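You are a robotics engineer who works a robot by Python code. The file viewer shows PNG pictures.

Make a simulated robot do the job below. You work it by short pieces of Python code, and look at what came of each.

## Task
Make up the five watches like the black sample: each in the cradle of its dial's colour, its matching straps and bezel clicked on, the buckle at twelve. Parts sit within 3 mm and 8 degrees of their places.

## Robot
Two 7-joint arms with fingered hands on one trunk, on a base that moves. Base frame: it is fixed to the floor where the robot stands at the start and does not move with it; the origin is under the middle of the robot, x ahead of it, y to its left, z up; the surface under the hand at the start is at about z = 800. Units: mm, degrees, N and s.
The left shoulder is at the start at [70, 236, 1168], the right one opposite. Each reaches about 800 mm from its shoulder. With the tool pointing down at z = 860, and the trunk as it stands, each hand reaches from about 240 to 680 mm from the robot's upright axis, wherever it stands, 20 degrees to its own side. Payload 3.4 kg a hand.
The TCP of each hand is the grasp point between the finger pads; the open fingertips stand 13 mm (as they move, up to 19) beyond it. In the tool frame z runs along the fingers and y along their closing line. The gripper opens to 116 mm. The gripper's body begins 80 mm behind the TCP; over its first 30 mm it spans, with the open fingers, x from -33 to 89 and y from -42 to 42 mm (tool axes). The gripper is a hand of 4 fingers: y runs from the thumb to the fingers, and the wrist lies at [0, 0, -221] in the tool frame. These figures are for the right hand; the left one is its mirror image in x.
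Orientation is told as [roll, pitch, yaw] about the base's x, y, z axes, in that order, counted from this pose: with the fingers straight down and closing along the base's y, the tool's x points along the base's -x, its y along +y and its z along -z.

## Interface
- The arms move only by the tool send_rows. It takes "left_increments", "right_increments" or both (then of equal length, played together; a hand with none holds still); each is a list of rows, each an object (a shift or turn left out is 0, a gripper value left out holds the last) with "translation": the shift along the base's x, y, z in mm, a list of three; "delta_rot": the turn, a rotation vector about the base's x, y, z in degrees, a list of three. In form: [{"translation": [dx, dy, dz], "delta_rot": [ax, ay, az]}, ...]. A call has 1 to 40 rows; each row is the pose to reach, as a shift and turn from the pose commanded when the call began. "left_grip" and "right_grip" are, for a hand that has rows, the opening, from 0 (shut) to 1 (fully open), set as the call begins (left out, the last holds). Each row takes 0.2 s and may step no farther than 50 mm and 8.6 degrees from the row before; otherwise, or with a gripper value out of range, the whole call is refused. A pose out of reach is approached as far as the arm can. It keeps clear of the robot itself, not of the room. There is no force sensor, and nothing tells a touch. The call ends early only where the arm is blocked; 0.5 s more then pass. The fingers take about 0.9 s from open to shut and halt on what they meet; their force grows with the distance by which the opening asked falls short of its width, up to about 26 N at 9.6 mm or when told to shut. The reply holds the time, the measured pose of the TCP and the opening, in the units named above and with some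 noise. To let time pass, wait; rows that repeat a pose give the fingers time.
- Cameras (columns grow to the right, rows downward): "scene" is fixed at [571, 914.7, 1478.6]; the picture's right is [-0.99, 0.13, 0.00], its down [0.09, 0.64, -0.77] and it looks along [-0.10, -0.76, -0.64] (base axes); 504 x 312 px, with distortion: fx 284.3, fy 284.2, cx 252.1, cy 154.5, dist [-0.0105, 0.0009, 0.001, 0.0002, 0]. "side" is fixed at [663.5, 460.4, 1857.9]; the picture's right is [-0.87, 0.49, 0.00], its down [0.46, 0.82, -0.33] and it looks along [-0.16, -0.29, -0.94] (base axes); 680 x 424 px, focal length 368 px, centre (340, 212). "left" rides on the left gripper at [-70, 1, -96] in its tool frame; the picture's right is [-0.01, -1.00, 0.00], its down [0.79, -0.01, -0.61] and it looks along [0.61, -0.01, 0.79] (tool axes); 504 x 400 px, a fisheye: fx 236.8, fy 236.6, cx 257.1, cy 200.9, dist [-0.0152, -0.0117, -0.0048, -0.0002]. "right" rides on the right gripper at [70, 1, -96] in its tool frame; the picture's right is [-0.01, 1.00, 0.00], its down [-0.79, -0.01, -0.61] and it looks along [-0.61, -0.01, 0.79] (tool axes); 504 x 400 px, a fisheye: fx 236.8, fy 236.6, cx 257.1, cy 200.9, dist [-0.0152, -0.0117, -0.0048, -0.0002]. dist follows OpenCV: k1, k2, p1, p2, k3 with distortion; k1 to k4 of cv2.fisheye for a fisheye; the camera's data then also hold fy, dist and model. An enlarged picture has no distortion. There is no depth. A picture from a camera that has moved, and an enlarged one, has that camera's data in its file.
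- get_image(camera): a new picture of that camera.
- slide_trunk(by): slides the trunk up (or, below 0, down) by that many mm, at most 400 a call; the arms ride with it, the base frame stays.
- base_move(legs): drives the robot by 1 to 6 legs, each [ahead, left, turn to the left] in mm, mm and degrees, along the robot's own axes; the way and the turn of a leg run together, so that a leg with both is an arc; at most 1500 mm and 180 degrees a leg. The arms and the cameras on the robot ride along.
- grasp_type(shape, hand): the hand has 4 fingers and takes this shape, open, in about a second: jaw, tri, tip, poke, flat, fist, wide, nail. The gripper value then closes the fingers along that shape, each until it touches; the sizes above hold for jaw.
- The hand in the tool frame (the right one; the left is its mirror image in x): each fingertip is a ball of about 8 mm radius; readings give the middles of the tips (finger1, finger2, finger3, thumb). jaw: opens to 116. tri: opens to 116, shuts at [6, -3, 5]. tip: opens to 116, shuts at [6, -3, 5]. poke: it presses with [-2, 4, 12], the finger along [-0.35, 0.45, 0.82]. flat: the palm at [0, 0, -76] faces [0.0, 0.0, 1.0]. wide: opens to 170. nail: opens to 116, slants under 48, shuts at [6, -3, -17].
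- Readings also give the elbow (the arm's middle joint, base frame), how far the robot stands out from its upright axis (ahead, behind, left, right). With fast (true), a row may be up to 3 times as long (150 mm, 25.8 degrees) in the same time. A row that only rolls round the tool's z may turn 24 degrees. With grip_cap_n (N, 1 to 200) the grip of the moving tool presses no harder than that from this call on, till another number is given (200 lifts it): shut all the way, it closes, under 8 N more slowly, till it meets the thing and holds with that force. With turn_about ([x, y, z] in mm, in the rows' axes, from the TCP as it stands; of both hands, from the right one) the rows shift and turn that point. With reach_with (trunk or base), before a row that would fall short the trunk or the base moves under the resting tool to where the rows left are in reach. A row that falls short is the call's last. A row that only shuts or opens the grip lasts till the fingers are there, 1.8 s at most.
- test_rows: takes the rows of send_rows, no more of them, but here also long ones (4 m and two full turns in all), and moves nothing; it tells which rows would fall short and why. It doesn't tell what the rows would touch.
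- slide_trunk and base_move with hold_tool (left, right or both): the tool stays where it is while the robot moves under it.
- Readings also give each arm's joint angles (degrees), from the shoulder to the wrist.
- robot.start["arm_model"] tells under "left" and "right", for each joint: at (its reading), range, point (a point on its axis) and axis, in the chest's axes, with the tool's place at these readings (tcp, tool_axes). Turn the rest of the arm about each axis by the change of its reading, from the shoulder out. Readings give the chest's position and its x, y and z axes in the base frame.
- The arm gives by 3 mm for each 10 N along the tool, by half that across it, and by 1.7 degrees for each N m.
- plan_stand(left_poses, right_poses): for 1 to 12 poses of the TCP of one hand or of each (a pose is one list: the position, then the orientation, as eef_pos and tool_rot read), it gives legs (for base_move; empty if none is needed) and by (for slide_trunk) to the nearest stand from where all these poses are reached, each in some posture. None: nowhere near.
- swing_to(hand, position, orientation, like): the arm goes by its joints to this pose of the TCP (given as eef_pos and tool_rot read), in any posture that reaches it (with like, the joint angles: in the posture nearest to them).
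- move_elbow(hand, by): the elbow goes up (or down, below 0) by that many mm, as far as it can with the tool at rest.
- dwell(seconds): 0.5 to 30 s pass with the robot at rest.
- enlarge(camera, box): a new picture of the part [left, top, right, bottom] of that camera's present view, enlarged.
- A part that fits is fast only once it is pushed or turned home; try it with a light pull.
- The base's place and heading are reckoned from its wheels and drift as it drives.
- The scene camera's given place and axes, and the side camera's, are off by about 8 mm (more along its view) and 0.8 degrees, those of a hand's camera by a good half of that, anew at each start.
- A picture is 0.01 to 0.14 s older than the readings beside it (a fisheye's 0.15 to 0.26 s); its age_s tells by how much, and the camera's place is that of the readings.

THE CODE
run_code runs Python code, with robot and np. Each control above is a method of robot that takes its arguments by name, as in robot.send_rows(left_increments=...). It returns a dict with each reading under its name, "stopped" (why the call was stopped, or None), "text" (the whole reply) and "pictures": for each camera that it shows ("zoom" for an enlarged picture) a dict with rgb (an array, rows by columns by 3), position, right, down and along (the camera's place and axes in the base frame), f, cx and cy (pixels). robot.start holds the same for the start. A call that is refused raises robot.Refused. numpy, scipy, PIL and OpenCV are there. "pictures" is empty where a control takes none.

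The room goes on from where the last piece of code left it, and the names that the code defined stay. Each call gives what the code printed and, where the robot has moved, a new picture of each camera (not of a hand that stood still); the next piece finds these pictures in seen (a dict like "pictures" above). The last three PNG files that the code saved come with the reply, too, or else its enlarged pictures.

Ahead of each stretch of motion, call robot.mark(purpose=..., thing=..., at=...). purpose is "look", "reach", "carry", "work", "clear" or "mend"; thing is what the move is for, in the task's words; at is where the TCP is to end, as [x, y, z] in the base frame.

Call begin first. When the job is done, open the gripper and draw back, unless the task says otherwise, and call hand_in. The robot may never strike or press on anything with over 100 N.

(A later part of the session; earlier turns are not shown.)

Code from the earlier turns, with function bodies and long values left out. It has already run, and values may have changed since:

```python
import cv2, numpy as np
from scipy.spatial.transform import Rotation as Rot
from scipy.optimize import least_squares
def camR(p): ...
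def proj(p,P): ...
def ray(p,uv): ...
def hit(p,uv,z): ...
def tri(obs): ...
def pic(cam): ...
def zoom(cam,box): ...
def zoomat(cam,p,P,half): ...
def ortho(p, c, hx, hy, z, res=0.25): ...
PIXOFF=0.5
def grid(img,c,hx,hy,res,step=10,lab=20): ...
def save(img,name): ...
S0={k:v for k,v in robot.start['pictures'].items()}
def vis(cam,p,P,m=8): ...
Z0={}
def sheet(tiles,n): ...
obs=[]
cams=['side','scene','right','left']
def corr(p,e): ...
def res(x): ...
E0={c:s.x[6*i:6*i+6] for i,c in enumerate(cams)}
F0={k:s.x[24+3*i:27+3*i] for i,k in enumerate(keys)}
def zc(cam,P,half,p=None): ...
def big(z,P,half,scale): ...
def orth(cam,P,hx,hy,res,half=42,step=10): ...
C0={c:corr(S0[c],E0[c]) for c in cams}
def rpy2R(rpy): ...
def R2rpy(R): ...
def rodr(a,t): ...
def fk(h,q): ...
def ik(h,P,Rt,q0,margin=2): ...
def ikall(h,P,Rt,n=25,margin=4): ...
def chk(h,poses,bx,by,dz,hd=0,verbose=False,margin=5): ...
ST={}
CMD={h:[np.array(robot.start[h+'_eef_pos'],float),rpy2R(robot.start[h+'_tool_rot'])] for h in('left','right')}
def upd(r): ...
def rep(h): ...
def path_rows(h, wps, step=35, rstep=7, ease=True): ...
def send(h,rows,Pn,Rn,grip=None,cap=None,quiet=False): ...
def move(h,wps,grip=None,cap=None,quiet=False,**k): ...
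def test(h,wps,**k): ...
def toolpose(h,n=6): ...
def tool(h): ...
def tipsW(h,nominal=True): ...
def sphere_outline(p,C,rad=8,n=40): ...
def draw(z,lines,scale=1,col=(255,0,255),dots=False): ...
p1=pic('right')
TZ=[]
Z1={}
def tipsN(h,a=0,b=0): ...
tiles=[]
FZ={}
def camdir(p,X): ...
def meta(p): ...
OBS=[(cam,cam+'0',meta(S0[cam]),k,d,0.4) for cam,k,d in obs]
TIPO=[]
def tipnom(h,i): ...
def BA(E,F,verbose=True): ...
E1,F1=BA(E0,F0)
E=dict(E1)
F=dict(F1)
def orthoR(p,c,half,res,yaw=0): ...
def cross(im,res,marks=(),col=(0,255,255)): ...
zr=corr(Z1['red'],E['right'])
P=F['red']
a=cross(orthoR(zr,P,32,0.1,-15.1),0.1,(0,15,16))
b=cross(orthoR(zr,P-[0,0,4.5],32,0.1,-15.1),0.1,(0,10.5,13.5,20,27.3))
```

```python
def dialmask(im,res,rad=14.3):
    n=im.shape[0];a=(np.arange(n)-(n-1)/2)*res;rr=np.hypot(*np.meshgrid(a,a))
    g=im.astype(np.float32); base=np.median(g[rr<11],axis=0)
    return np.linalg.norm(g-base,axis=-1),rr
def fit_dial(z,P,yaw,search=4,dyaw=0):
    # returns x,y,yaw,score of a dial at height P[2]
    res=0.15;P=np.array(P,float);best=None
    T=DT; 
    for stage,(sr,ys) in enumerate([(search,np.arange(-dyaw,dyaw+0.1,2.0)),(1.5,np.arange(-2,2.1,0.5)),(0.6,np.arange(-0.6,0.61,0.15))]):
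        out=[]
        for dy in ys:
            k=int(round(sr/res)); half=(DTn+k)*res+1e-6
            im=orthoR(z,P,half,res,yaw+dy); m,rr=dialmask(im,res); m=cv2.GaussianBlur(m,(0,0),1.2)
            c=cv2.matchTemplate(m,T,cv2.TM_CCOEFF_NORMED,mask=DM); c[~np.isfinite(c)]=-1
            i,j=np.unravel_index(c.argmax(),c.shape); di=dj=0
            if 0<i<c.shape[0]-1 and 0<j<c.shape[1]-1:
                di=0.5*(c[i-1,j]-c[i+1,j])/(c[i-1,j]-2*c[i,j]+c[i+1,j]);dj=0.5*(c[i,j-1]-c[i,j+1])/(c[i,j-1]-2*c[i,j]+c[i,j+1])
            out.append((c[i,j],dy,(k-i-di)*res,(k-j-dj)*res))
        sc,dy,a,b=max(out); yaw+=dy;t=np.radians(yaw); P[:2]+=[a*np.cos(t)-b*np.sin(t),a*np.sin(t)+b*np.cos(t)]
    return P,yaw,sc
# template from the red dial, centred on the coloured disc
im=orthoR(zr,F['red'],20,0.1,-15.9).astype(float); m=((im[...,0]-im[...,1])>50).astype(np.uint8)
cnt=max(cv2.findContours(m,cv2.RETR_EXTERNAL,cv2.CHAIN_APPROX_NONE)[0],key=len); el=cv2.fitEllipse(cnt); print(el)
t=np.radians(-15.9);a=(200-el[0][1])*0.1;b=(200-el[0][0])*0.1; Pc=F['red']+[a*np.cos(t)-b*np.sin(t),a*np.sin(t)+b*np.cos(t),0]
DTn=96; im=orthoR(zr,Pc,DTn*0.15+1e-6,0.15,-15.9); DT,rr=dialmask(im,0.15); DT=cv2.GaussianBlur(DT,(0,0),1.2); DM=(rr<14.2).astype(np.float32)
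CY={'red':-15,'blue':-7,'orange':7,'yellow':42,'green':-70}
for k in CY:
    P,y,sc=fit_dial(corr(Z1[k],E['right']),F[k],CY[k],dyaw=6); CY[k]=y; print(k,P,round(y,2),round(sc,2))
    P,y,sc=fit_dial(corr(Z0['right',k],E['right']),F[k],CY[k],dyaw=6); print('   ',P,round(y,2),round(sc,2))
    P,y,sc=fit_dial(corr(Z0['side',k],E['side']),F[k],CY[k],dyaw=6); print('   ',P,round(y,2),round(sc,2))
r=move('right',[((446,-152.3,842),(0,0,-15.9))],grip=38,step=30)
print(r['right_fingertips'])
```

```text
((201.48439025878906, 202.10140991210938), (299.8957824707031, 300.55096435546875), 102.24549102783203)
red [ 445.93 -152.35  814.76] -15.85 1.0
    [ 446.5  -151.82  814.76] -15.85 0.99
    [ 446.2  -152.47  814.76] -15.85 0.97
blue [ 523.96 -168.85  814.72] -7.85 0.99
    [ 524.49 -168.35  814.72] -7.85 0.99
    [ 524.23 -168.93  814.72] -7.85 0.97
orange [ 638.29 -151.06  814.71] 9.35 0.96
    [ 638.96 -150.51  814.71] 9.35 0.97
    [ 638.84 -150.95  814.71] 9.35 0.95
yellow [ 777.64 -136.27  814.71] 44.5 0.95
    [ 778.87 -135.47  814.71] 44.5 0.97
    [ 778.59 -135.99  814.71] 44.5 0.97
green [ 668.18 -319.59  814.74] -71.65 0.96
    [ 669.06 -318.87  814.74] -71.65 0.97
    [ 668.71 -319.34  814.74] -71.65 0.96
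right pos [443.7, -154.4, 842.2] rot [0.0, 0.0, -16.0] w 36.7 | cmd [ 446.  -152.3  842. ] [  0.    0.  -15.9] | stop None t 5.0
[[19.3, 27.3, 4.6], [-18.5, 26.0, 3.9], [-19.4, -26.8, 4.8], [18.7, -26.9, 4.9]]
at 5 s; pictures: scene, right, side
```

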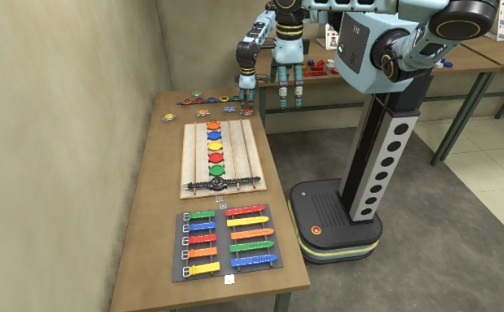

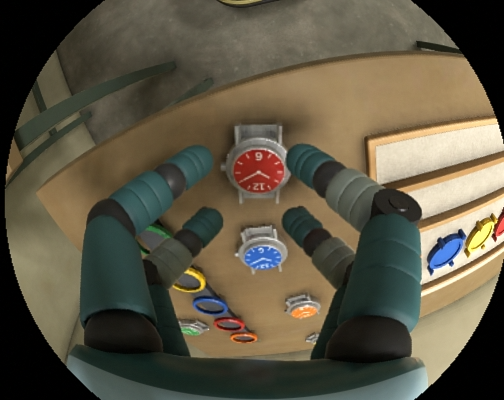

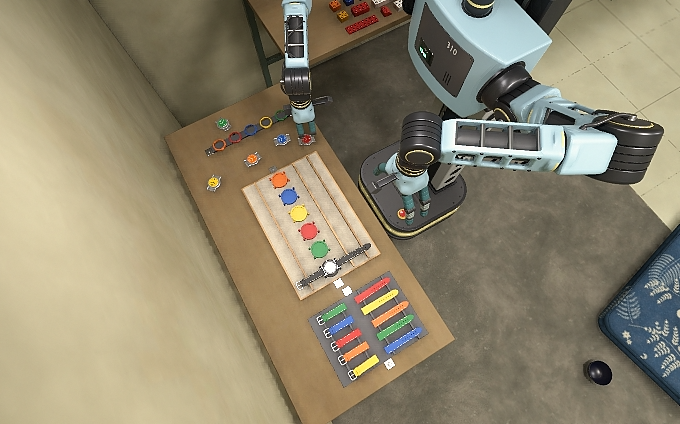

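```python
p2=pic('right'); Z2={}
def adddial(cam,vid,z,k,sg,P=None,yaw=None):
    zz=corr(z,E[cam]); P,y,sc=fit_dial(zz,F[k] if P is None else P,CY[k] if yaw is None else yaw)
    print(vid,k,P,round(y,2),round(sc,2))
    if sc>0.8:
        for o in [o for o in OBS if o[1]==vid and o[3]==k]: OBS[:]=[x for x in OBS if x is not o]
        OBS.append((cam,vid,meta(z),k,camdir(zz,P),sg))
for k in['red','blue','orange']:
    Z2[k]=zoomat('right',corr(p2,E['right']),F[k],45); adddial('right','r2',Z2[k],k,0.15)
for k in CY:
    adddial('right','r1',Z1[k],k,0.15); adddial('right','right0',Z0['right',k],k,0.2); adddial('side','side0',Z0['side',k],k,0.2)
for k in['red','blue','orange']: adddial('left','left0',Z0['left',k],k,0.3)
for k in['red','blue','orange','yellow']: adddial('scene','scene0',Z0['scene',k],k,0.4)
E,F=BA(E,F)
tiles=[];TZ=[]
for T in tipsN('right'):
    z=zoomat('right',corr(p2,E['right']),T,42); TZ.append((z,T)); zz=corr(z,E['right'])
    tiles.append(draw(zz,[sphere_outline(zz,T)],dots=True))
save(sheet(tiles,2),'a.png')
```

```text
r2 red [ 448.26 -150.47  814.76] -16.2 0.95
r2 blue [ 525.35 -169.92  814.72] -8.2 0.99
r2 orange [ 640.67 -152.58  814.71] 9.2 0.93
r1 red [ 445.93 -152.35  814.76] -15.85 1.0
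right0 red [ 446.5  -151.82  814.76] -15.85 0.99
side0 red [ 446.2  -152.47  814.76] -15.85 0.97
r1 blue [ 523.96 -168.85  814.72] -7.85 0.99
right0 blue [ 524.49 -168.35  814.72] -7.85 0.99
side0 blue [ 524.23 -168.93  814.72] -7.85 0.97
r1 orange [ 638.29 -151.06  814.71] 9.35 0.96
right0 orange [ 638.96 -150.51  814.71] 9.35 0.97
side0 orange [ 638.84 -150.95  814.71] 9.35 0.95
r1 yellow [ 777.65 -136.27  814.71] 44.5 0.95
right0 yellow [ 778.87 -135.47  814.71] 44.5 0.97
side0 yellow [ 778.59 -135.99  814.71] 44.5 0.97
r1 green [ 668.18 -319.59  814.74] -71.65 0.96
right0 green [ 669.06 -318.87  814.74] -71.65 0.97
side0 green [ 668.71 -319.34  814.74] -71.65 0.96
left0 red [ 446.29 -151.58  814.76] -16.0 0.82
left0 blue [ 524.28 -168.25  814.72] -8.0 0.87
left0 orange [ 638.8  -150.57  814.71] 9.2 0.86
scene0 red [ 446.25 -152.11  814.76] -15.85 0.84
scene0 blue [ 524.2  -169.06  814.72] -8.0 0.86
scene0 orange [ 638.77 -150.79  814.71] 9.35 0.82
scene0 yellow [ 778.75 -135.88  814.71] 44.5 0.83
cost 92.38445964444459 ab [-0.06  0.07]
side [ 0.48 -0.52 -9.01  0.13 -0.07 -0.22] [2.33 2.46 2.37 0.12 0.12 0.11]
scene [ 0.92 -4.35 15.91  0.92 -0.02  0.11] [1.55 1.68 2.55 0.08 0.08 0.12]
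right [ 4.17 -1.77  4.14  0.14  0.22 -0.03] [0.34 0.78 1.07 0.07 0.1  0.1 ]
left [-1.68  1.43 -4.26  0.1   0.09 -0.03] [1.7  1.27 1.44 0.16 0.12 0.14]
boltA [ 446.36 -252.81  805.51] [0.5  0.59 1.41]
boltB [ 750.66 -249.49  805.55] [0.81 0.87 1.41]
boltC [596.73 -90.33 805.64] [0.55 0.55 1.41]
boltD [591.72 327.95 805.5 ] [0.98 0.96 1.41]
boltE [581.44 357.04 805.59] [1.01 1.01 1.42]
boltF [578.88 581.12 805.52] [1.36 1.43 1.42]
green [ 668.91 -318.89  815.51] [0.67 0.73 1.36]
red [ 446.82 -151.34  815.73] [0.38 0.37 1.35]
blue [ 524.55 -168.68  815.35] [0.42 0.4  1.34]
orange [ 639.05 -150.78  815.47] [0.54 0.51 1.35]
yellow [ 778.79 -135.77  815.65] [0.76 0.72 1.36]
sample [592.63 278.88 829.18] [0.89 0.88 1.43]
{'left0': array([-0.02,  0.01, -0.04,  0.  ,  0.  , -0.  ]), 'r1': array([ 0.49,  0.39,  0.41,  0.05,  0.03, -0.13]), 'r2': array([-0.48, -0.29, -0.24, -0.03, -0.14,  0.25]), 'right0': array([-0.07, -0.07, -0.09, -0.02,  0.12, -0.12])}
at 5 s; pictures: a.png
```

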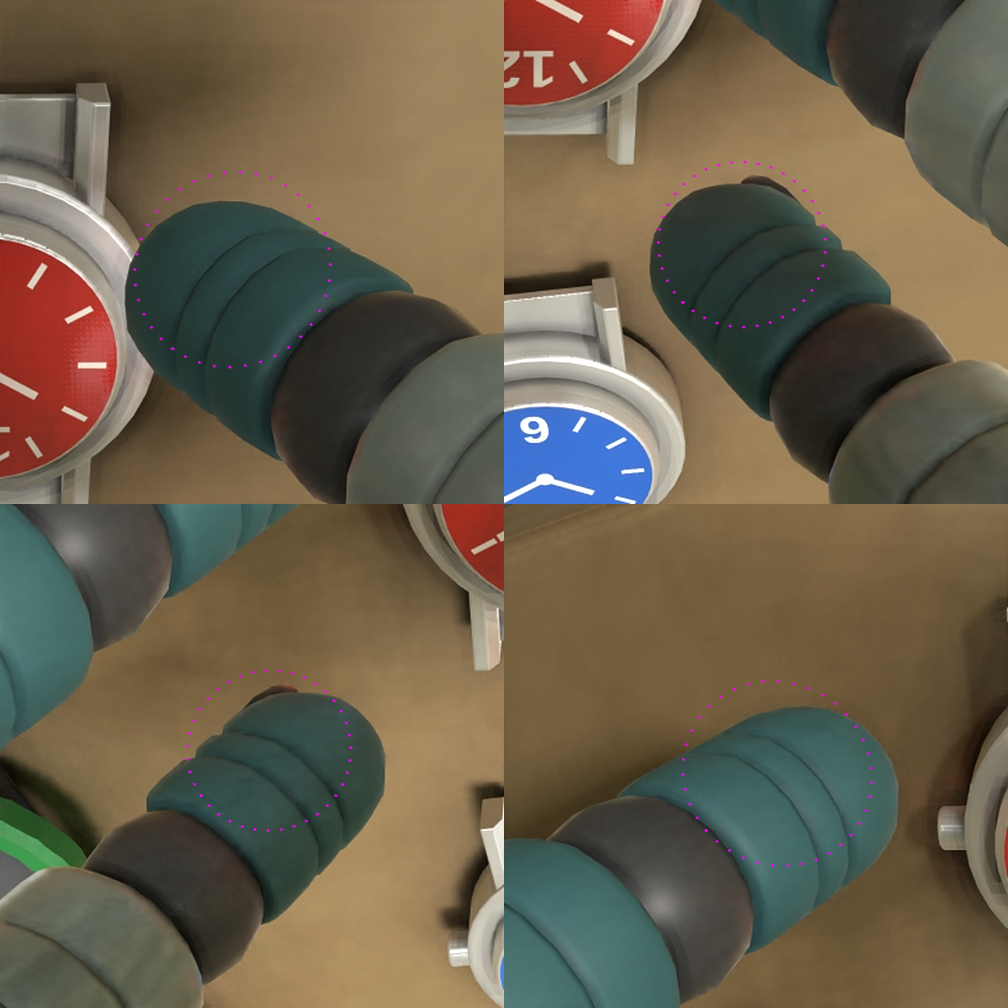

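```python
np.set_printoptions(precision=3)
def toolfromcam(h,p):
    p0=S0[h]; P0=np.array(robot.start[h+'_eef_pos']);R0=rpy2R(robot.start[h+'_tool_rot'])
    Rc=camR(p0)@R0; t=R0.T@(p0['position']-P0)
    R=camR(p).T@Rc; return p['position']-R@t,R
for nm,p in [('p1',p1),('z1',Z1['red']),('p2',p2),('red',Z2['red']),('blue',Z2['blue']),('seen',seen['right']),('now',pic('right'))]:
    P,R=toolfromcam('right',p); print(nm,P,R2rpy(R),p['age_s'],p['f'],p['cx'],p['cy'])
tiles=[]
for k in['red','blue','orange']:
    z=corr(zoomat('right',corr(p2,E1['right']),F[k],45),E1['right']); print(fit_dial(z,F1[k],CY[k]))
    tiles.append(cross(orthoR(z,F1[k],20,0.1,CY[k]),0.1,(0,15)))
save(sheet(tiles,3),'a.png')
```

```text
p1 [ 443.794 -156.659  931.098] [ -0.046  -0.159 -12.868] 0.236 236.8 257.1 200.9
z1 [ 443.794 -156.659  931.098] [ -0.046  -0.159 -12.868] 0.236 1214.3 240.7 694.9
p2 [ 445.349 -153.285  842.26 ] [ -0.042  -0.042 -16.062] 0.231 236.8 257.1 200.9
red [ 445.349 -153.285  842.26 ] [ -0.042  -0.042 -16.062] 0.231 1261.6 263.8 426.7
blue [ 445.349 -153.285  842.26 ] [ -0.042  -0.042 -16.062] 0.231 1200.9 212.8 -61.8
seen [ 445.349 -153.285  842.26 ] [ -0.042  -0.042 -16.062] 0.231 236.8 257.1 200.9
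now [ 445.349 -153.285  842.26 ] [ -0.042  -0.042 -16.062] 0.231 236.8 257.1 200.9
(array([ 448.29 , -150.454,  814.756]), np.float64(-16.200000000000003), np.float32(0.95324653))
(array([ 525.299, -169.914,  814.72 ]), np.float64(-8.2), np.float32(0.9882746))
(array([ 640.546, -152.566,  814.705]), np.float64(9.2), np.float32(0.9436994))
at 5 s; pictures: a.png
```

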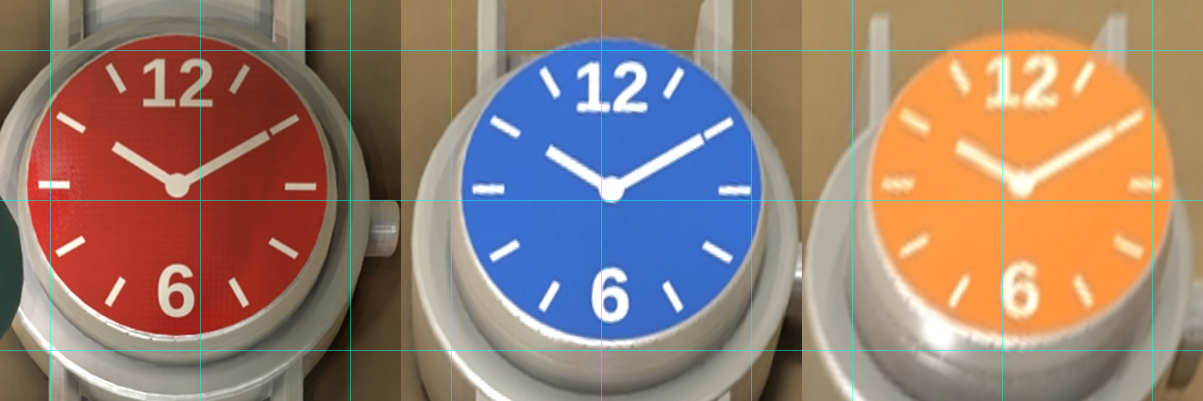

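```python
for k in['red','blue']:
    print(k,'raw',fit_dial(corr(p2,E1['right']),F1[k],CY[k]))
    for half in(30,60):
        z=corr(zoomat('right',corr(p2,E1['right']),F[k],half),E1['right']); print(half,fit_dial(z,F1[k],CY[k]))
tiles=[]
for cam in('side','scene'):
    z=corr(zoomat(cam,C0[cam],F1['red']+[0,0,10],42),E1[cam]); print(cam,fit_dial(z,F1['red'],CY['red']))
    u,v=proj(z,F1['red']+[0,0,10]).astype(int); tiles.append(cv2.resize(z['rgb'][max(v-130,0):,u-130:u+130][:260],None,fx=2.4,fy=2.4,interpolation=cv2.INTER_CUBIC))
save(np.hstack(tiles),'a.png')
```

```text
red raw (array([ 448.111, -150.541,  814.756]), np.float64(-16.200000000000003), np.float32(0.8603986))
30 (array([ 448.272, -150.466,  814.756]), np.float64(-16.200000000000003), np.float32(0.9407408))
60 (array([ 448.34 , -150.442,  814.756]), np.float64(-16.200000000000003), np.float32(0.9539181))
blue raw (array([ 525.126, -169.985,  814.72 ]), np.float64(-8.35), np.float32(0.74310595))
30 (array([ 525.425, -169.884,  814.72 ]), np.float64(-8.049999999999999), np.float32(0.99100345))
60 (array([ 525.364, -169.905,  814.72 ]), np.float64(-8.2), np.float32(0.9870378))
side (array([ 440.104, -155.37 ,  814.756]), np.float64(-18.450000000000003), np.float32(0.11187725))
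scene (array([ 445.578, -158.455,  814.756]), np.float64(-18.450000000000003), np.float32(0.052484244))
at 5 s; pictures: a.png
```

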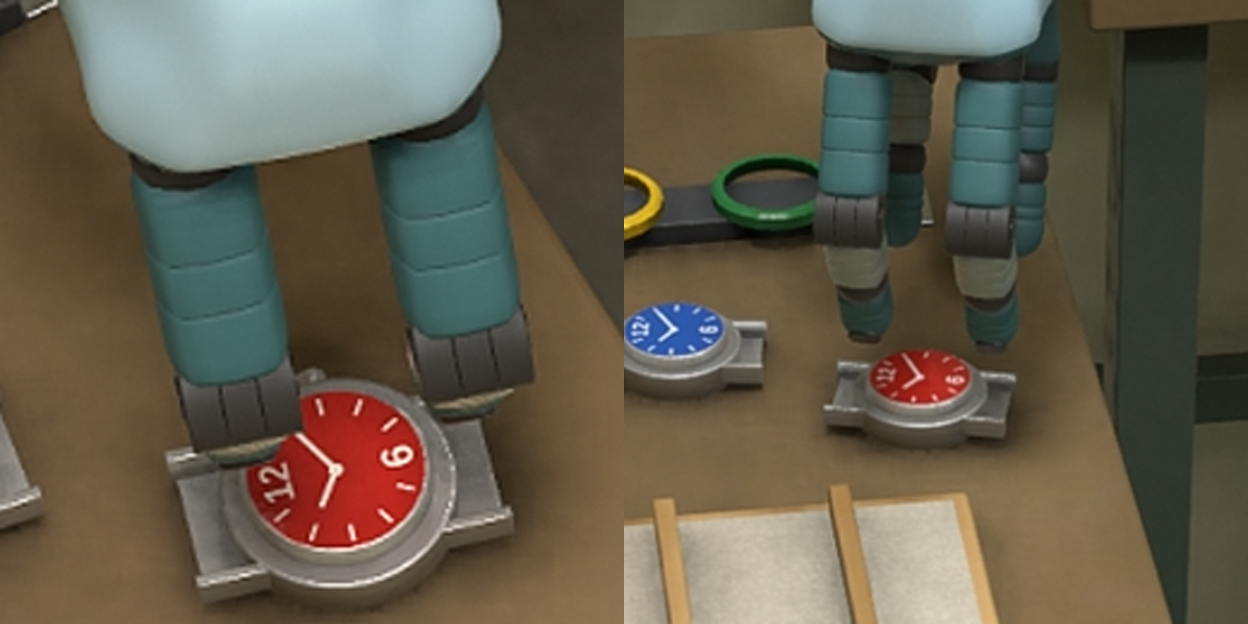

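```python
tiles=[]
for cam in('side','scene'):
    z=corr(zoomat(cam,C0[cam],F1['red'],42),E1[cam]); P=F1['red']+[30,0,0]
    tiles.append(grid(ortho(corr(Z0[cam,'red'],E1[cam]),P,70,50,P[2],0.25),P,70,50,0.25))
    tiles.append(grid(ortho(z,P,70,50,P[2],0.25),P,70,50,0.25)); print(meta(z))
save(sheet(tiles,4),'a.png')
```

```text
{'position': array([ 666.877,  463.31 , 1866.288]), 'right': array([-0.87 ,  0.492,  0.002]), 'down': array([ 0.464,  0.822, -0.331]), 'along': array([-0.165, -0.287, -0.944]), 'f': 2976.7, 'cx': 615.2, 'cy': 851.5, 'age_s': 0.104}
{'position': array([ 568.697,  900.689, 1472.738]), 'right': array([-0.991,  0.133,  0.003]), 'down': array([ 0.085,  0.651, -0.754]), 'along': array([-0.102, -0.747, -0.657]), 'f': 1702.7, 'cx': 282.4, 'cy': 435.3, 'age_s': 0.123}
at 5 s; pictures: a.png
```

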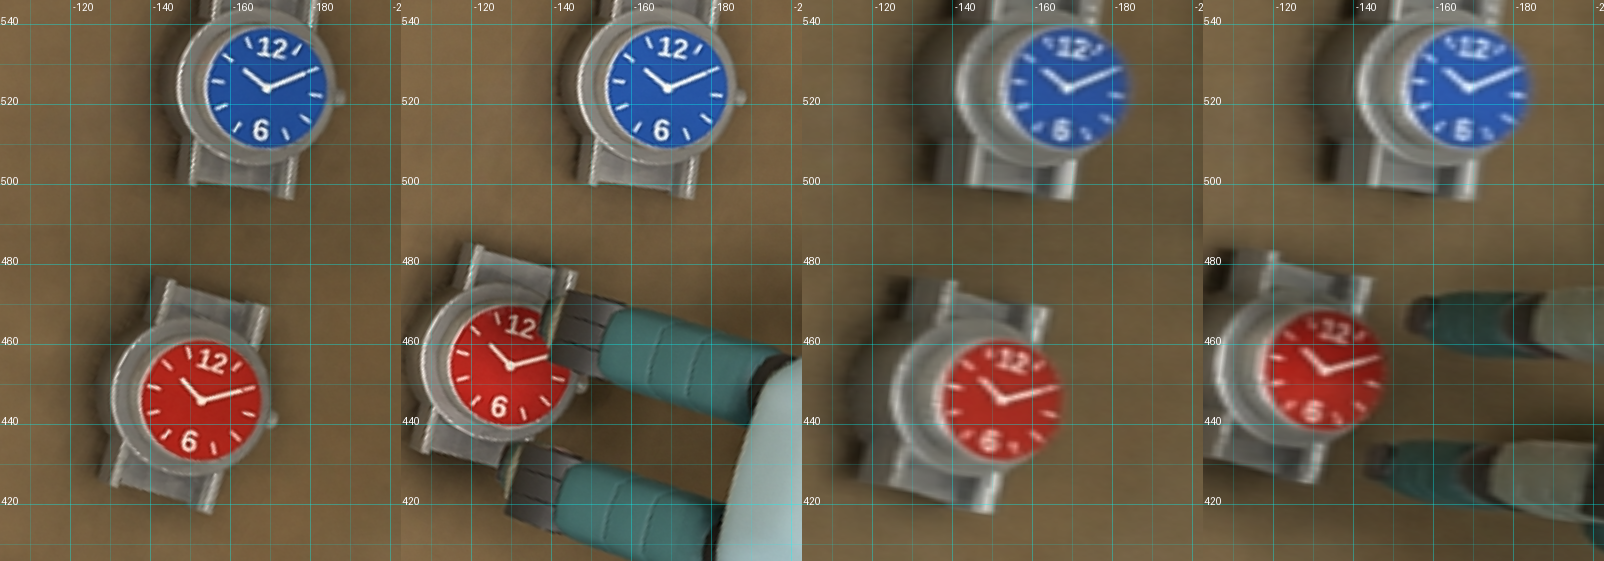

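```python
r=upd(robot.dwell(seconds=0.6)); rep('right')
tiles=[]
for cam in('side','scene'):
    z=corr(zoomat(cam,C0[cam],F1['red']+[10,30,0],42),E1[cam]); P=F1['red']+[30,30,0]
    tiles.append(grid(ortho(z,P,70,60,P[2],0.25),P,70,60,0.25))
p2=pic('right'); z=corr(zoomat('right',p2,F1['red']+[10,30,0],100),E1['right'])
tiles.append(grid(ortho(z,P,70,60,P[2],0.25),P,70,60,0.25))
save(sheet(tiles,3),'a.png')
```

```text
right pos [443.7, -154.7, 842.2] rot [0.1, 0.0, -16.0] w 37.4 | cmd [ 446.  -152.3  842. ] [  0.    0.  -15.9] | stop None t 5.6
at 6 s; pictures: scene, side, a.png
```

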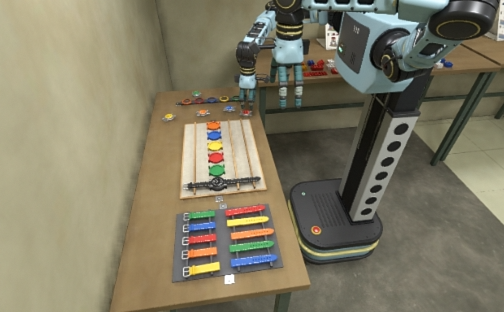

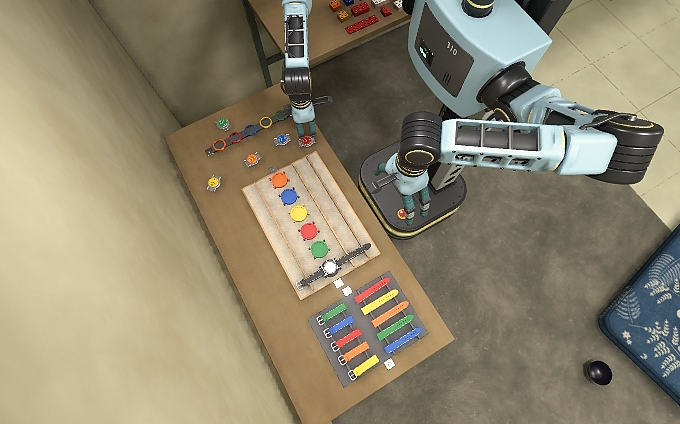

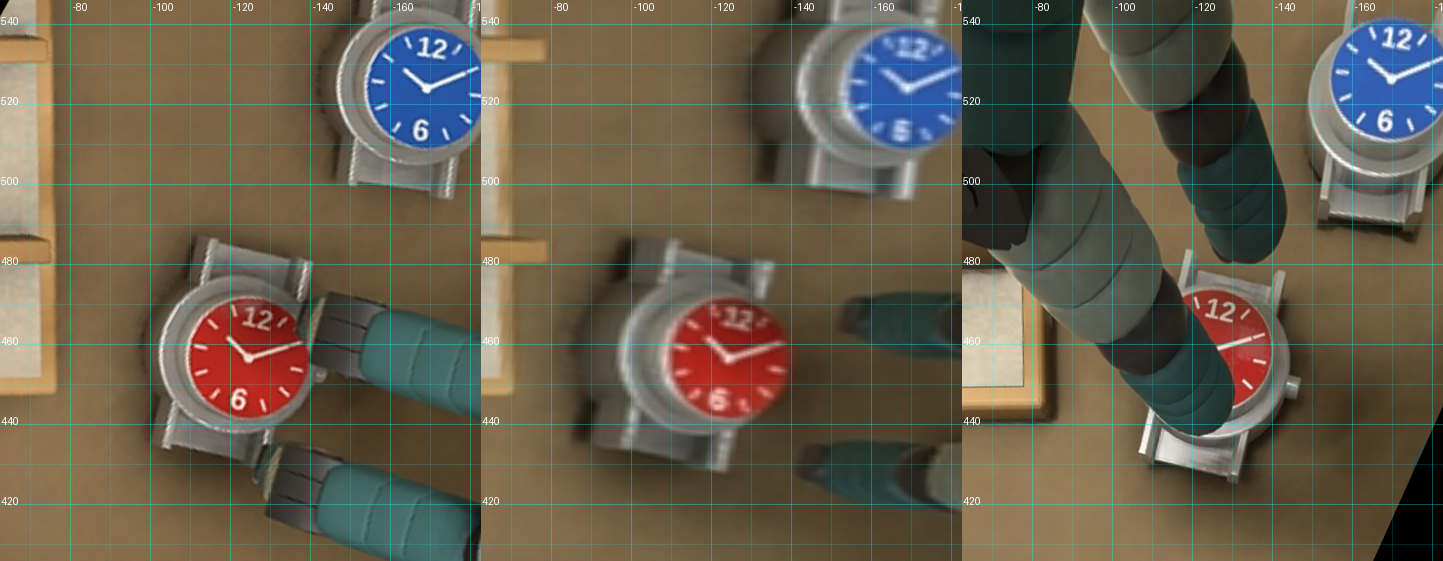

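```python
for nm,p in [('p2',p2),('z',pic('right'))]:
    P,R=toolfromcam('right',p); print(nm,P,R2rpy(R),p['age_s'],p['position'])
print(tool('right')[0],ST['right_tool_rot'])
def camintool(p,P,R): return R.T@(p['position']-P), (camR(p)@R)
print(camintool(p2,*tool('right')))
print(camintool(p1,np.array([443.7,-156.8,931.6]),rpy2R([-0.1,-0.1,-12.8])))
print(camintool(S0['right'],np.array(robot.start['right_eef_pos']),rpy2R(robot.start['right_tool_rot'])))
print(camintool(S0['left'],np.array(robot.start['left_eef_pos']),rpy2R(robot.start['left_tool_rot'])))
for k in['blue','orange']:
    z=corr(zoomat('right',corr(p2,E1['right']),F[k],45),E1['right']); print(k,fit_dial(z,F1[k],CY[k]),F1[k])
for cam in('side','scene'):
    z=corr(zoomat(cam,C0[cam],[457,-124,815],42),E1[cam]); print(cam,fit_dial(z,[456.7,-124.3,F1['red'][2]],-14,dyaw=4))
print(r['text'])
```

```text
p2 [ 445.309 -153.548  842.295] [ -0.013  -0.074 -16.059] 0.228 [ 378.  -134.6  938.7]
z [ 445.309 -153.548  842.295] [ -0.013  -0.074 -16.059] 0.228 [ 378.  -134.6  938.7]
[ 443.7 -154.7  842.2] [0.1, 0.0, -16.0]
(array([ 68.695,   1.38 , -96.498]), array([[-0.01 ,  1.   ,  0.003],
       [-0.795, -0.007, -0.607],
       [-0.607, -0.009,  0.795]]))
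(array([ 69.847,  -0.282, -95.922]), array([[-0.011,  1.   , -0.   ],
       [-0.795, -0.008, -0.606],
       [-0.606, -0.006,  0.795]]))
(array([ 69.8  ,  -0.432, -96.501]), array([[-0.009,  1.   ,  0.001],
       [-0.796, -0.007, -0.606],
       [-0.606, -0.006,  0.796]]))
(array([-68.9,   0.4, -95.6]), array([[-0.011, -1.   , -0.001],
       [ 0.794, -0.008, -0.608],
       [ 0.608, -0.007,  0.794]]))
blue (array([ 526.628, -169.547,  814.72 ]), np.float64(-7.85), np.float32(0.9882663)) [ 524.321 -168.773  814.72 ]
orange (array([ 641.695, -151.62 ,  814.705]), np.float64(9.35), np.float32(0.94386864)) [ 638.567 -150.968  814.705]
side (array([ 456.804, -124.304,  814.756]), np.float64(-13.15), np.float32(0.8905548))
scene (array([ 456.867, -123.962,  814.756]), np.float64(-13.15), np.float32(0.7873664))
t: 5.6
left_eef_pos: [398.3, 258.9, 1119.3]
left_tool_rot: [0.0, 0.1, 0.0]
left_width: 115.8
left_shape: jaw
left_fingertips: [[-19.1, 66.0, 5.2], [18.7, 65.9, 4.3], [18.4, -65.7, 5.1], [-19.0, -65.6, 4.9]]
left_joint angles: [-14.6, 132.1, 31.9, 112.7, -48.3, 84.4, -52.0]
left_elbow: [142.9, 425.2, 1351.5]
right_eef_pos: [443.7, -154.7, 842.2]
right_tool_rot: [0.1, 0.0, -16.0]
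right_width: 37.4
right_shape: tip
right_fingertips: [[19.3, 27.3, 4.6], [-18.5, 26.0, 3.9], [-19.4, -26.8, 4.8], [18.7, -26.9, 4.9]]
right_joint angles: [79.4, 44.1, -96.2, 105.7, 78.7, -79.1, -10.9]
right_elbow: [280.5, -406.9, 1126.5]
trunk travel left (down, up): [-675.0, 265.0]
robot x, y, heading: [-1.1, 2.2, 0.1]
stands out: [494.0, 263.0, 507.0, 471.0]
chest position: [2.7, 0.2, 1170.4]
chest axes: [[1.0, 0.0, -0.0024], [0.0, 1.0, -0.0003], [0.0024, 0.0003, 1.0]]
at 6 s; pictures: 138_zoom.png, 139_zoom.png, 140_zoom.png
```

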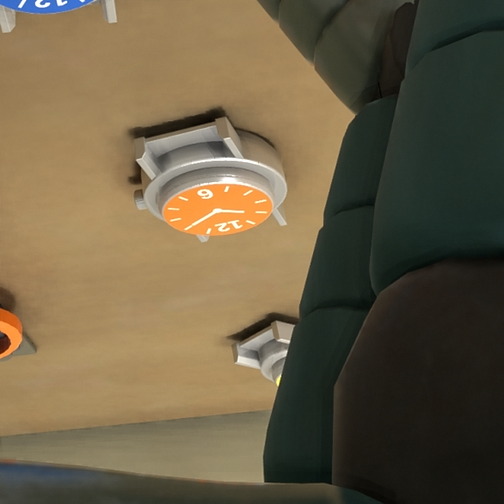

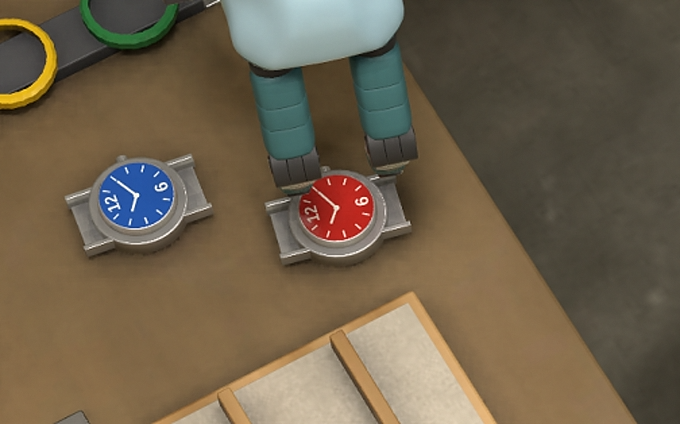

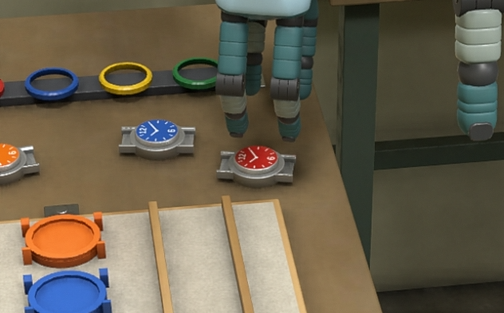

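```python
MOUNT={'right':(np.array([70,1,-96.]),Rot.from_matrix(np.array([[-0.010,1,0.001],[-0.7953,-0.0073,-0.6063],[-0.6063,-0.007,0.7953]])).as_matrix()),
       'left':(np.array([-70,1,-96.]),Rot.from_matrix(np.array([[-0.010,-1,-0.001],[0.7953,-0.0073,-0.6063],[0.6063,-0.007,0.7953]])).as_matrix())}
def toolfromcam(h,p):
    t,Rc=MOUNT[h]; R=camR(p).T@Rc; return p['position']-R@t,R
for p in (S0['right'],p1,p2): P,R=toolfromcam('right',p); print(P,R2rpy(R))
P,R=toolfromcam('left',S0['left']);print(P,R2rpy(R))
# tips with camera-derived tool poses
TP1=toolfromcam('right',p1); TPl=toolfromcam('left',S0['left'])
TIPO=[(c,p,*(TP1 if P[1]<0 else TPl),t,d,sg) for c,p,P,R,t,d,sg in TIPO]
OBS=[o for o in OBS if o[1]!='r2']
E=dict(E1);F=dict(F1); F['red2']=np.array([456.8,-124.2,F1['red'][2]]);CY['red2']=-13.15
for k in['blue','orange']:
    Z2[k]=zoomat('right',corr(p2,E['right']),F[k],45); adddial('right','r2',Z2[k],k,0.15)
E,F=BA(E,{k:v for k,v in F.items() if k!='red2'})
tiles=[];TZ=[];P,R=toolfromcam('right',p2)
for i in range(4):
    T=P+R@tipnom('right',i)
    z=zoomat('right',corr(p2,E['right']),T,42); TZ.append((z,T)); zz=corr(z,E['right'])
    tiles.append(draw(zz,[sphere_outline(zz,T)],dots=True))
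save(sheet(tiles,2),'a.png')
for cam in('side','scene'):
    z=corr(zoomat(cam,C0[cam],[457,-124,815],42),E[cam]); print(cam,fit_dial(z,[456.7,-124.3,F['red'][2]],-14,dyaw=4))
```

```text
[ 500.024 -114.969 1138.549] [0.108 0.048 0.041]
[ 443.604 -158.019  931.534] [ -0.038  -0.111 -12.827]
[ 445.044 -154.896  842.729] [ -0.005  -0.026 -16.018]
[ 396.935  258.369 1119.122] [0.004 0.099 0.029]
r2 blue [ 526.628 -169.547  814.72 ] -7.85 0.99
r2 orange [ 641.695 -151.62   814.705] 9.35 0.94
cost 20.925569233736354 ab [-0.114 -0.127]
side [ 1.052 -0.402 -7.208  0.018 -0.054 -0.038] [2.326 2.455 2.38  0.119 0.116 0.106]
scene [ 4.117 -4.531 18.797  0.863  0.111  0.23 ] [1.543 1.682 2.56  0.077 0.078 0.12 ]
right [ 3.086 -1.409  4.218  0.051  0.235  0.017] [0.341 0.786 1.076 0.075 0.098 0.097]
left [-0.833  1.701 -3.724  0.237 -0.07   0.041] [1.705 1.271 1.443 0.164 0.125 0.139]
boltA [ 446.347 -254.586  805.473] [0.512 0.593 1.414]
boltB [ 750.395 -250.125  805.493] [0.825 0.869 1.414]
boltC [596.131 -91.505 805.59 ] [0.558 0.555 1.41 ]
boltD [589.806 326.383 805.432] [0.981 0.965 1.414]
boltE [579.457 355.416 805.519] [1.014 1.011 1.415]
boltF [576.21  579.211 805.461] [1.358 1.443 1.417]
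green [ 668.947 -319.737  815.668] [0.685 0.727 1.359]
red [ 446.352 -153.461  815.642] [0.39  0.39  1.348]
blue [ 524.281 -169.689  815.75 ] [0.43  0.399 1.342]
orange [ 638.56  -151.613  815.585] [0.551 0.506 1.345]
yellow [ 778.067 -136.327  815.66 ] [0.777 0.723 1.361]
sample [590.899 277.406 829.068] [0.895 0.885 1.43 ]
{'left0': array([-0.008,  0.017, -0.037,  0.007, -0.002,  0.001]), 'r1': array([ 0.075,  0.425,  0.191,  0.079, -0.023, -0.003]), 'r2': array([ 0.093, -0.399,  0.045, -0.045, -0.022,  0.012]), 'right0': array([-0.154, -0.063, -0.171, -0.036,  0.051, -0.004])}
side (array([ 456.828, -125.396,  815.642]), np.float64(-13.0), np.float32(0.88981134))
scene (array([ 457.   , -125.023,  815.642]), np.float64(-13.15), np.float32(0.7859101))
at 6 s; pictures: a.png
```

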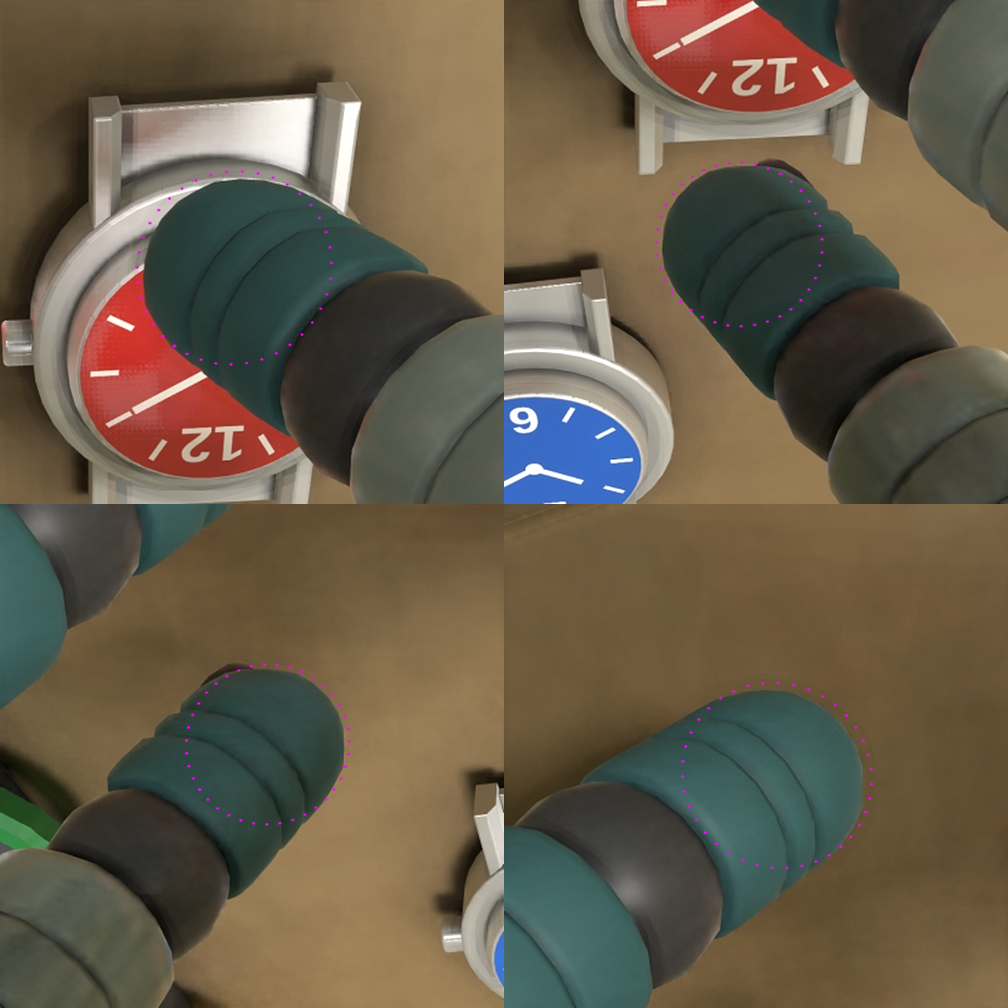

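```python
def circ(c,r,z,n=60):
    t=np.linspace(0,2*np.pi,n); return np.stack([c[0]+r*np.cos(t),c[1]+r*np.sin(t),np.full(n,z)],1)
def loc(c,yaw,pts):
    t=np.radians(yaw);R=np.array([[np.cos(t),-np.sin(t),0],[np.sin(t),np.cos(t),0],[0,0,1]]); return np.array(c)+np.array(pts,float)@R.T
z=corr(zoomat('right',corr(p2,E['right']),F['blue']-[0,0,6],36),E['right']); P,y,sc=fit_dial(z,F['blue'],CY['blue'])
L=[circ(P,15,P[2]),circ(P,20,P[2]-4.4),circ(P,20,P[2]-12),circ(P,20,P[2]-13)]
for s in(-1,1):
    for d in(5,6,10,11): L.append(loc(P,y,[[-27.5,s*v,-d] for v in np.linspace(10,13.5,5)]))
a=draw(z,L,scale=2,dots=True)
# cradle from the first hover (r1 is gone), so use the scene camera
z=corr(zoomat('scene',C0['scene'],[591,255,820],42),E['scene']); S=F['sample']
L=[circ(S,15,S[2]),circ(S,20,S[2]-4.4),circ(S,25,S[2]-10.5),circ(S,25,S[2]-20)]
b=draw(z,L,scale=3,dots=True)
save(a,'a.png');save(b,'b.png')
```

```text
at 6 s; pictures: a.png, b.png
```

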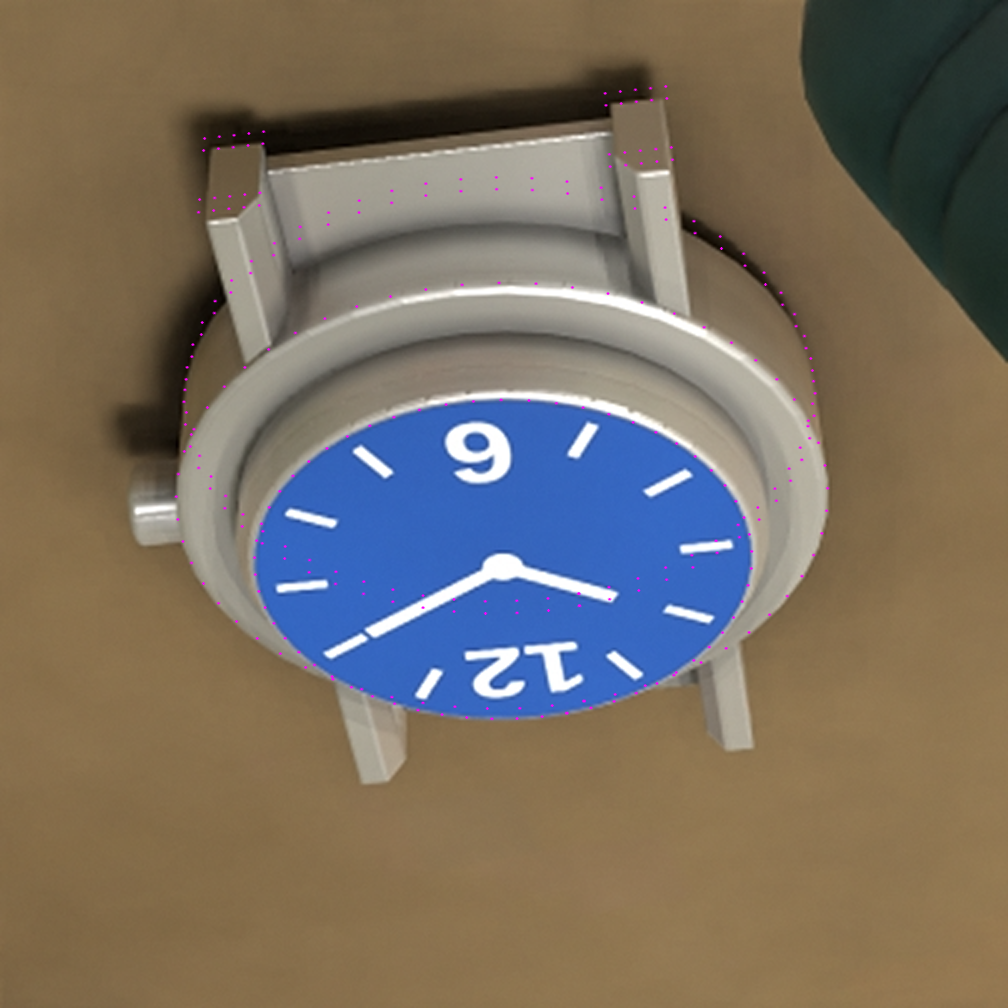

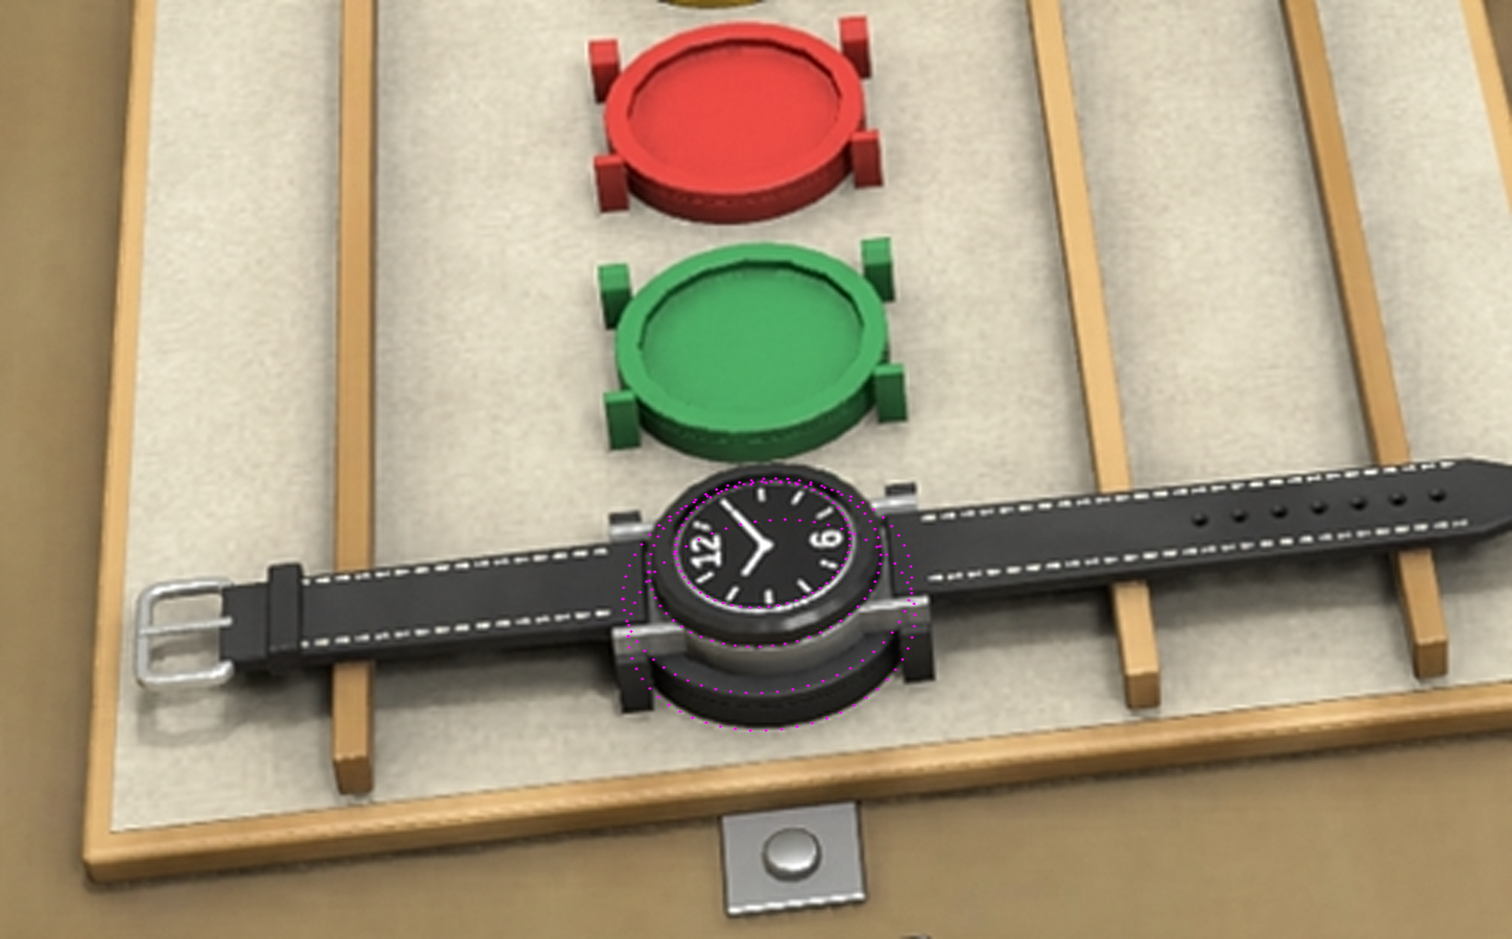

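```python
def path_rows(h,wps,step=35,rstep=7,ease=True):
    from scipy.spatial.transform import Slerp
    P0,R0=CMD[h]; Ps=[P0];Rs=[Rot.from_matrix(R0)];steps=[]
    for w in wps:
        p,o=w[:2]; Ps.append(np.array(p,float)); Rs.append(Rs[-1] if o is None else Rot.from_matrix(rpy2R(o))); steps.append(w[2] if len(w)>2 else step)
    d=[max(np.linalg.norm(Ps[i+1]-Ps[i])/steps[i],np.degrees((Rs[i+1]*Rs[i].inv()).magnitude())/rstep,1e-3) for i in range(len(wps))]
    s=np.r_[0,np.cumsum(d)]; L=s[-1]
    if ease and L>0.8:
        n=max(1,int(np.ceil(L-1.0))); w=np.r_[0.6,np.ones(n),0.35,0.05]
    else: w=np.ones(int(np.ceil(L)))
    ts=np.clip(np.cumsum(w)/w.sum()*L,0,L); sl=Slerp(s,Rot.concatenate(Rs)); rows=[]
    for t in ts:
        p=np.array([np.interp(t,s,[q[k] for q in Ps]) for k in range(3)])
        rows.append({'translation':(p-P0).round(3).tolist(),'delta_rot':(sl(t)*Rs[0].inv()).as_rotvec(degrees=True).round(3).tolist()})
    return rows,Ps[-1],Rs[-1].as_matrix()
def actual(h):
    p=pic(h); P,R=toolfromcam(h,p); return P,R,p
def sync(h):
    P,R,p=actual(h); print('sync',h,'actual',P.round(2),R2rpy(R).round(2),'off',(P-CMD[h][0]).round(2)); CMD[h]=[P,R]; return p
def show(h):
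    P,R,p=actual(h); print(h,'actual',P.round(2),R2rpy(R).round(2),'off',(P-CMD[h][0]).round(2),'w',ST[h+'_width']); return p
sync('right')
F['red']=F['red']; CASE={k:[F[k].copy(),CY[k]] for k in['blue','orange','yellow','green']}; CASE['red']=[np.array([456.9,-125.2,815.65]),-13.1]
robot.mark(purpose='reach',thing='red watch case',at=[456.9,-125.2,817.3])
r=move('right',[((456.9,-125.2,838),(0,0,-13.1),18),((456.9,-125.2,817.5),None,10)])
p=show('right')
def heldview(h,p,dz,half=50,w=36,marks=(0,13.1,20)):
    # rectified view in the tool's own axes, at dz above the TCP
    P,R=toolfromcam(h,p); c=P+[0,0,dz]; z=corr(zoomat(h,corr(p,E[h]),c,half),E[h]); return z,c,R2rpy(R)[2]
z,c,yw=heldview('right',p,815.65-817.5)
print(fit_dial(z,CASE['red'][0],CASE['red'][1])); save(z['rgb'],'a.png')
```

```text
sync right actual [ 445.04 -154.9   842.73] [ -0.01  -0.03 -16.02] off [-0.96 -2.6   0.73]
right pos [456.5, -123.7, 817.8] rot [0.0, 0.1, -13.0] w 36.9 | cmd [ 456.9 -125.2  817.5] [  0.    0.  -13.1] | stop None t 7.3
right actual [ 457.66 -124.49  818.47] [  0.07   0.03 -12.98] off [0.76 0.71 0.97] w 36.9
(array([ 457.72 , -125.443,  815.65 ]), np.float64(-12.95), np.float32(0.97815573))
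at 7 s; pictures: scene, right, side, a.png
```

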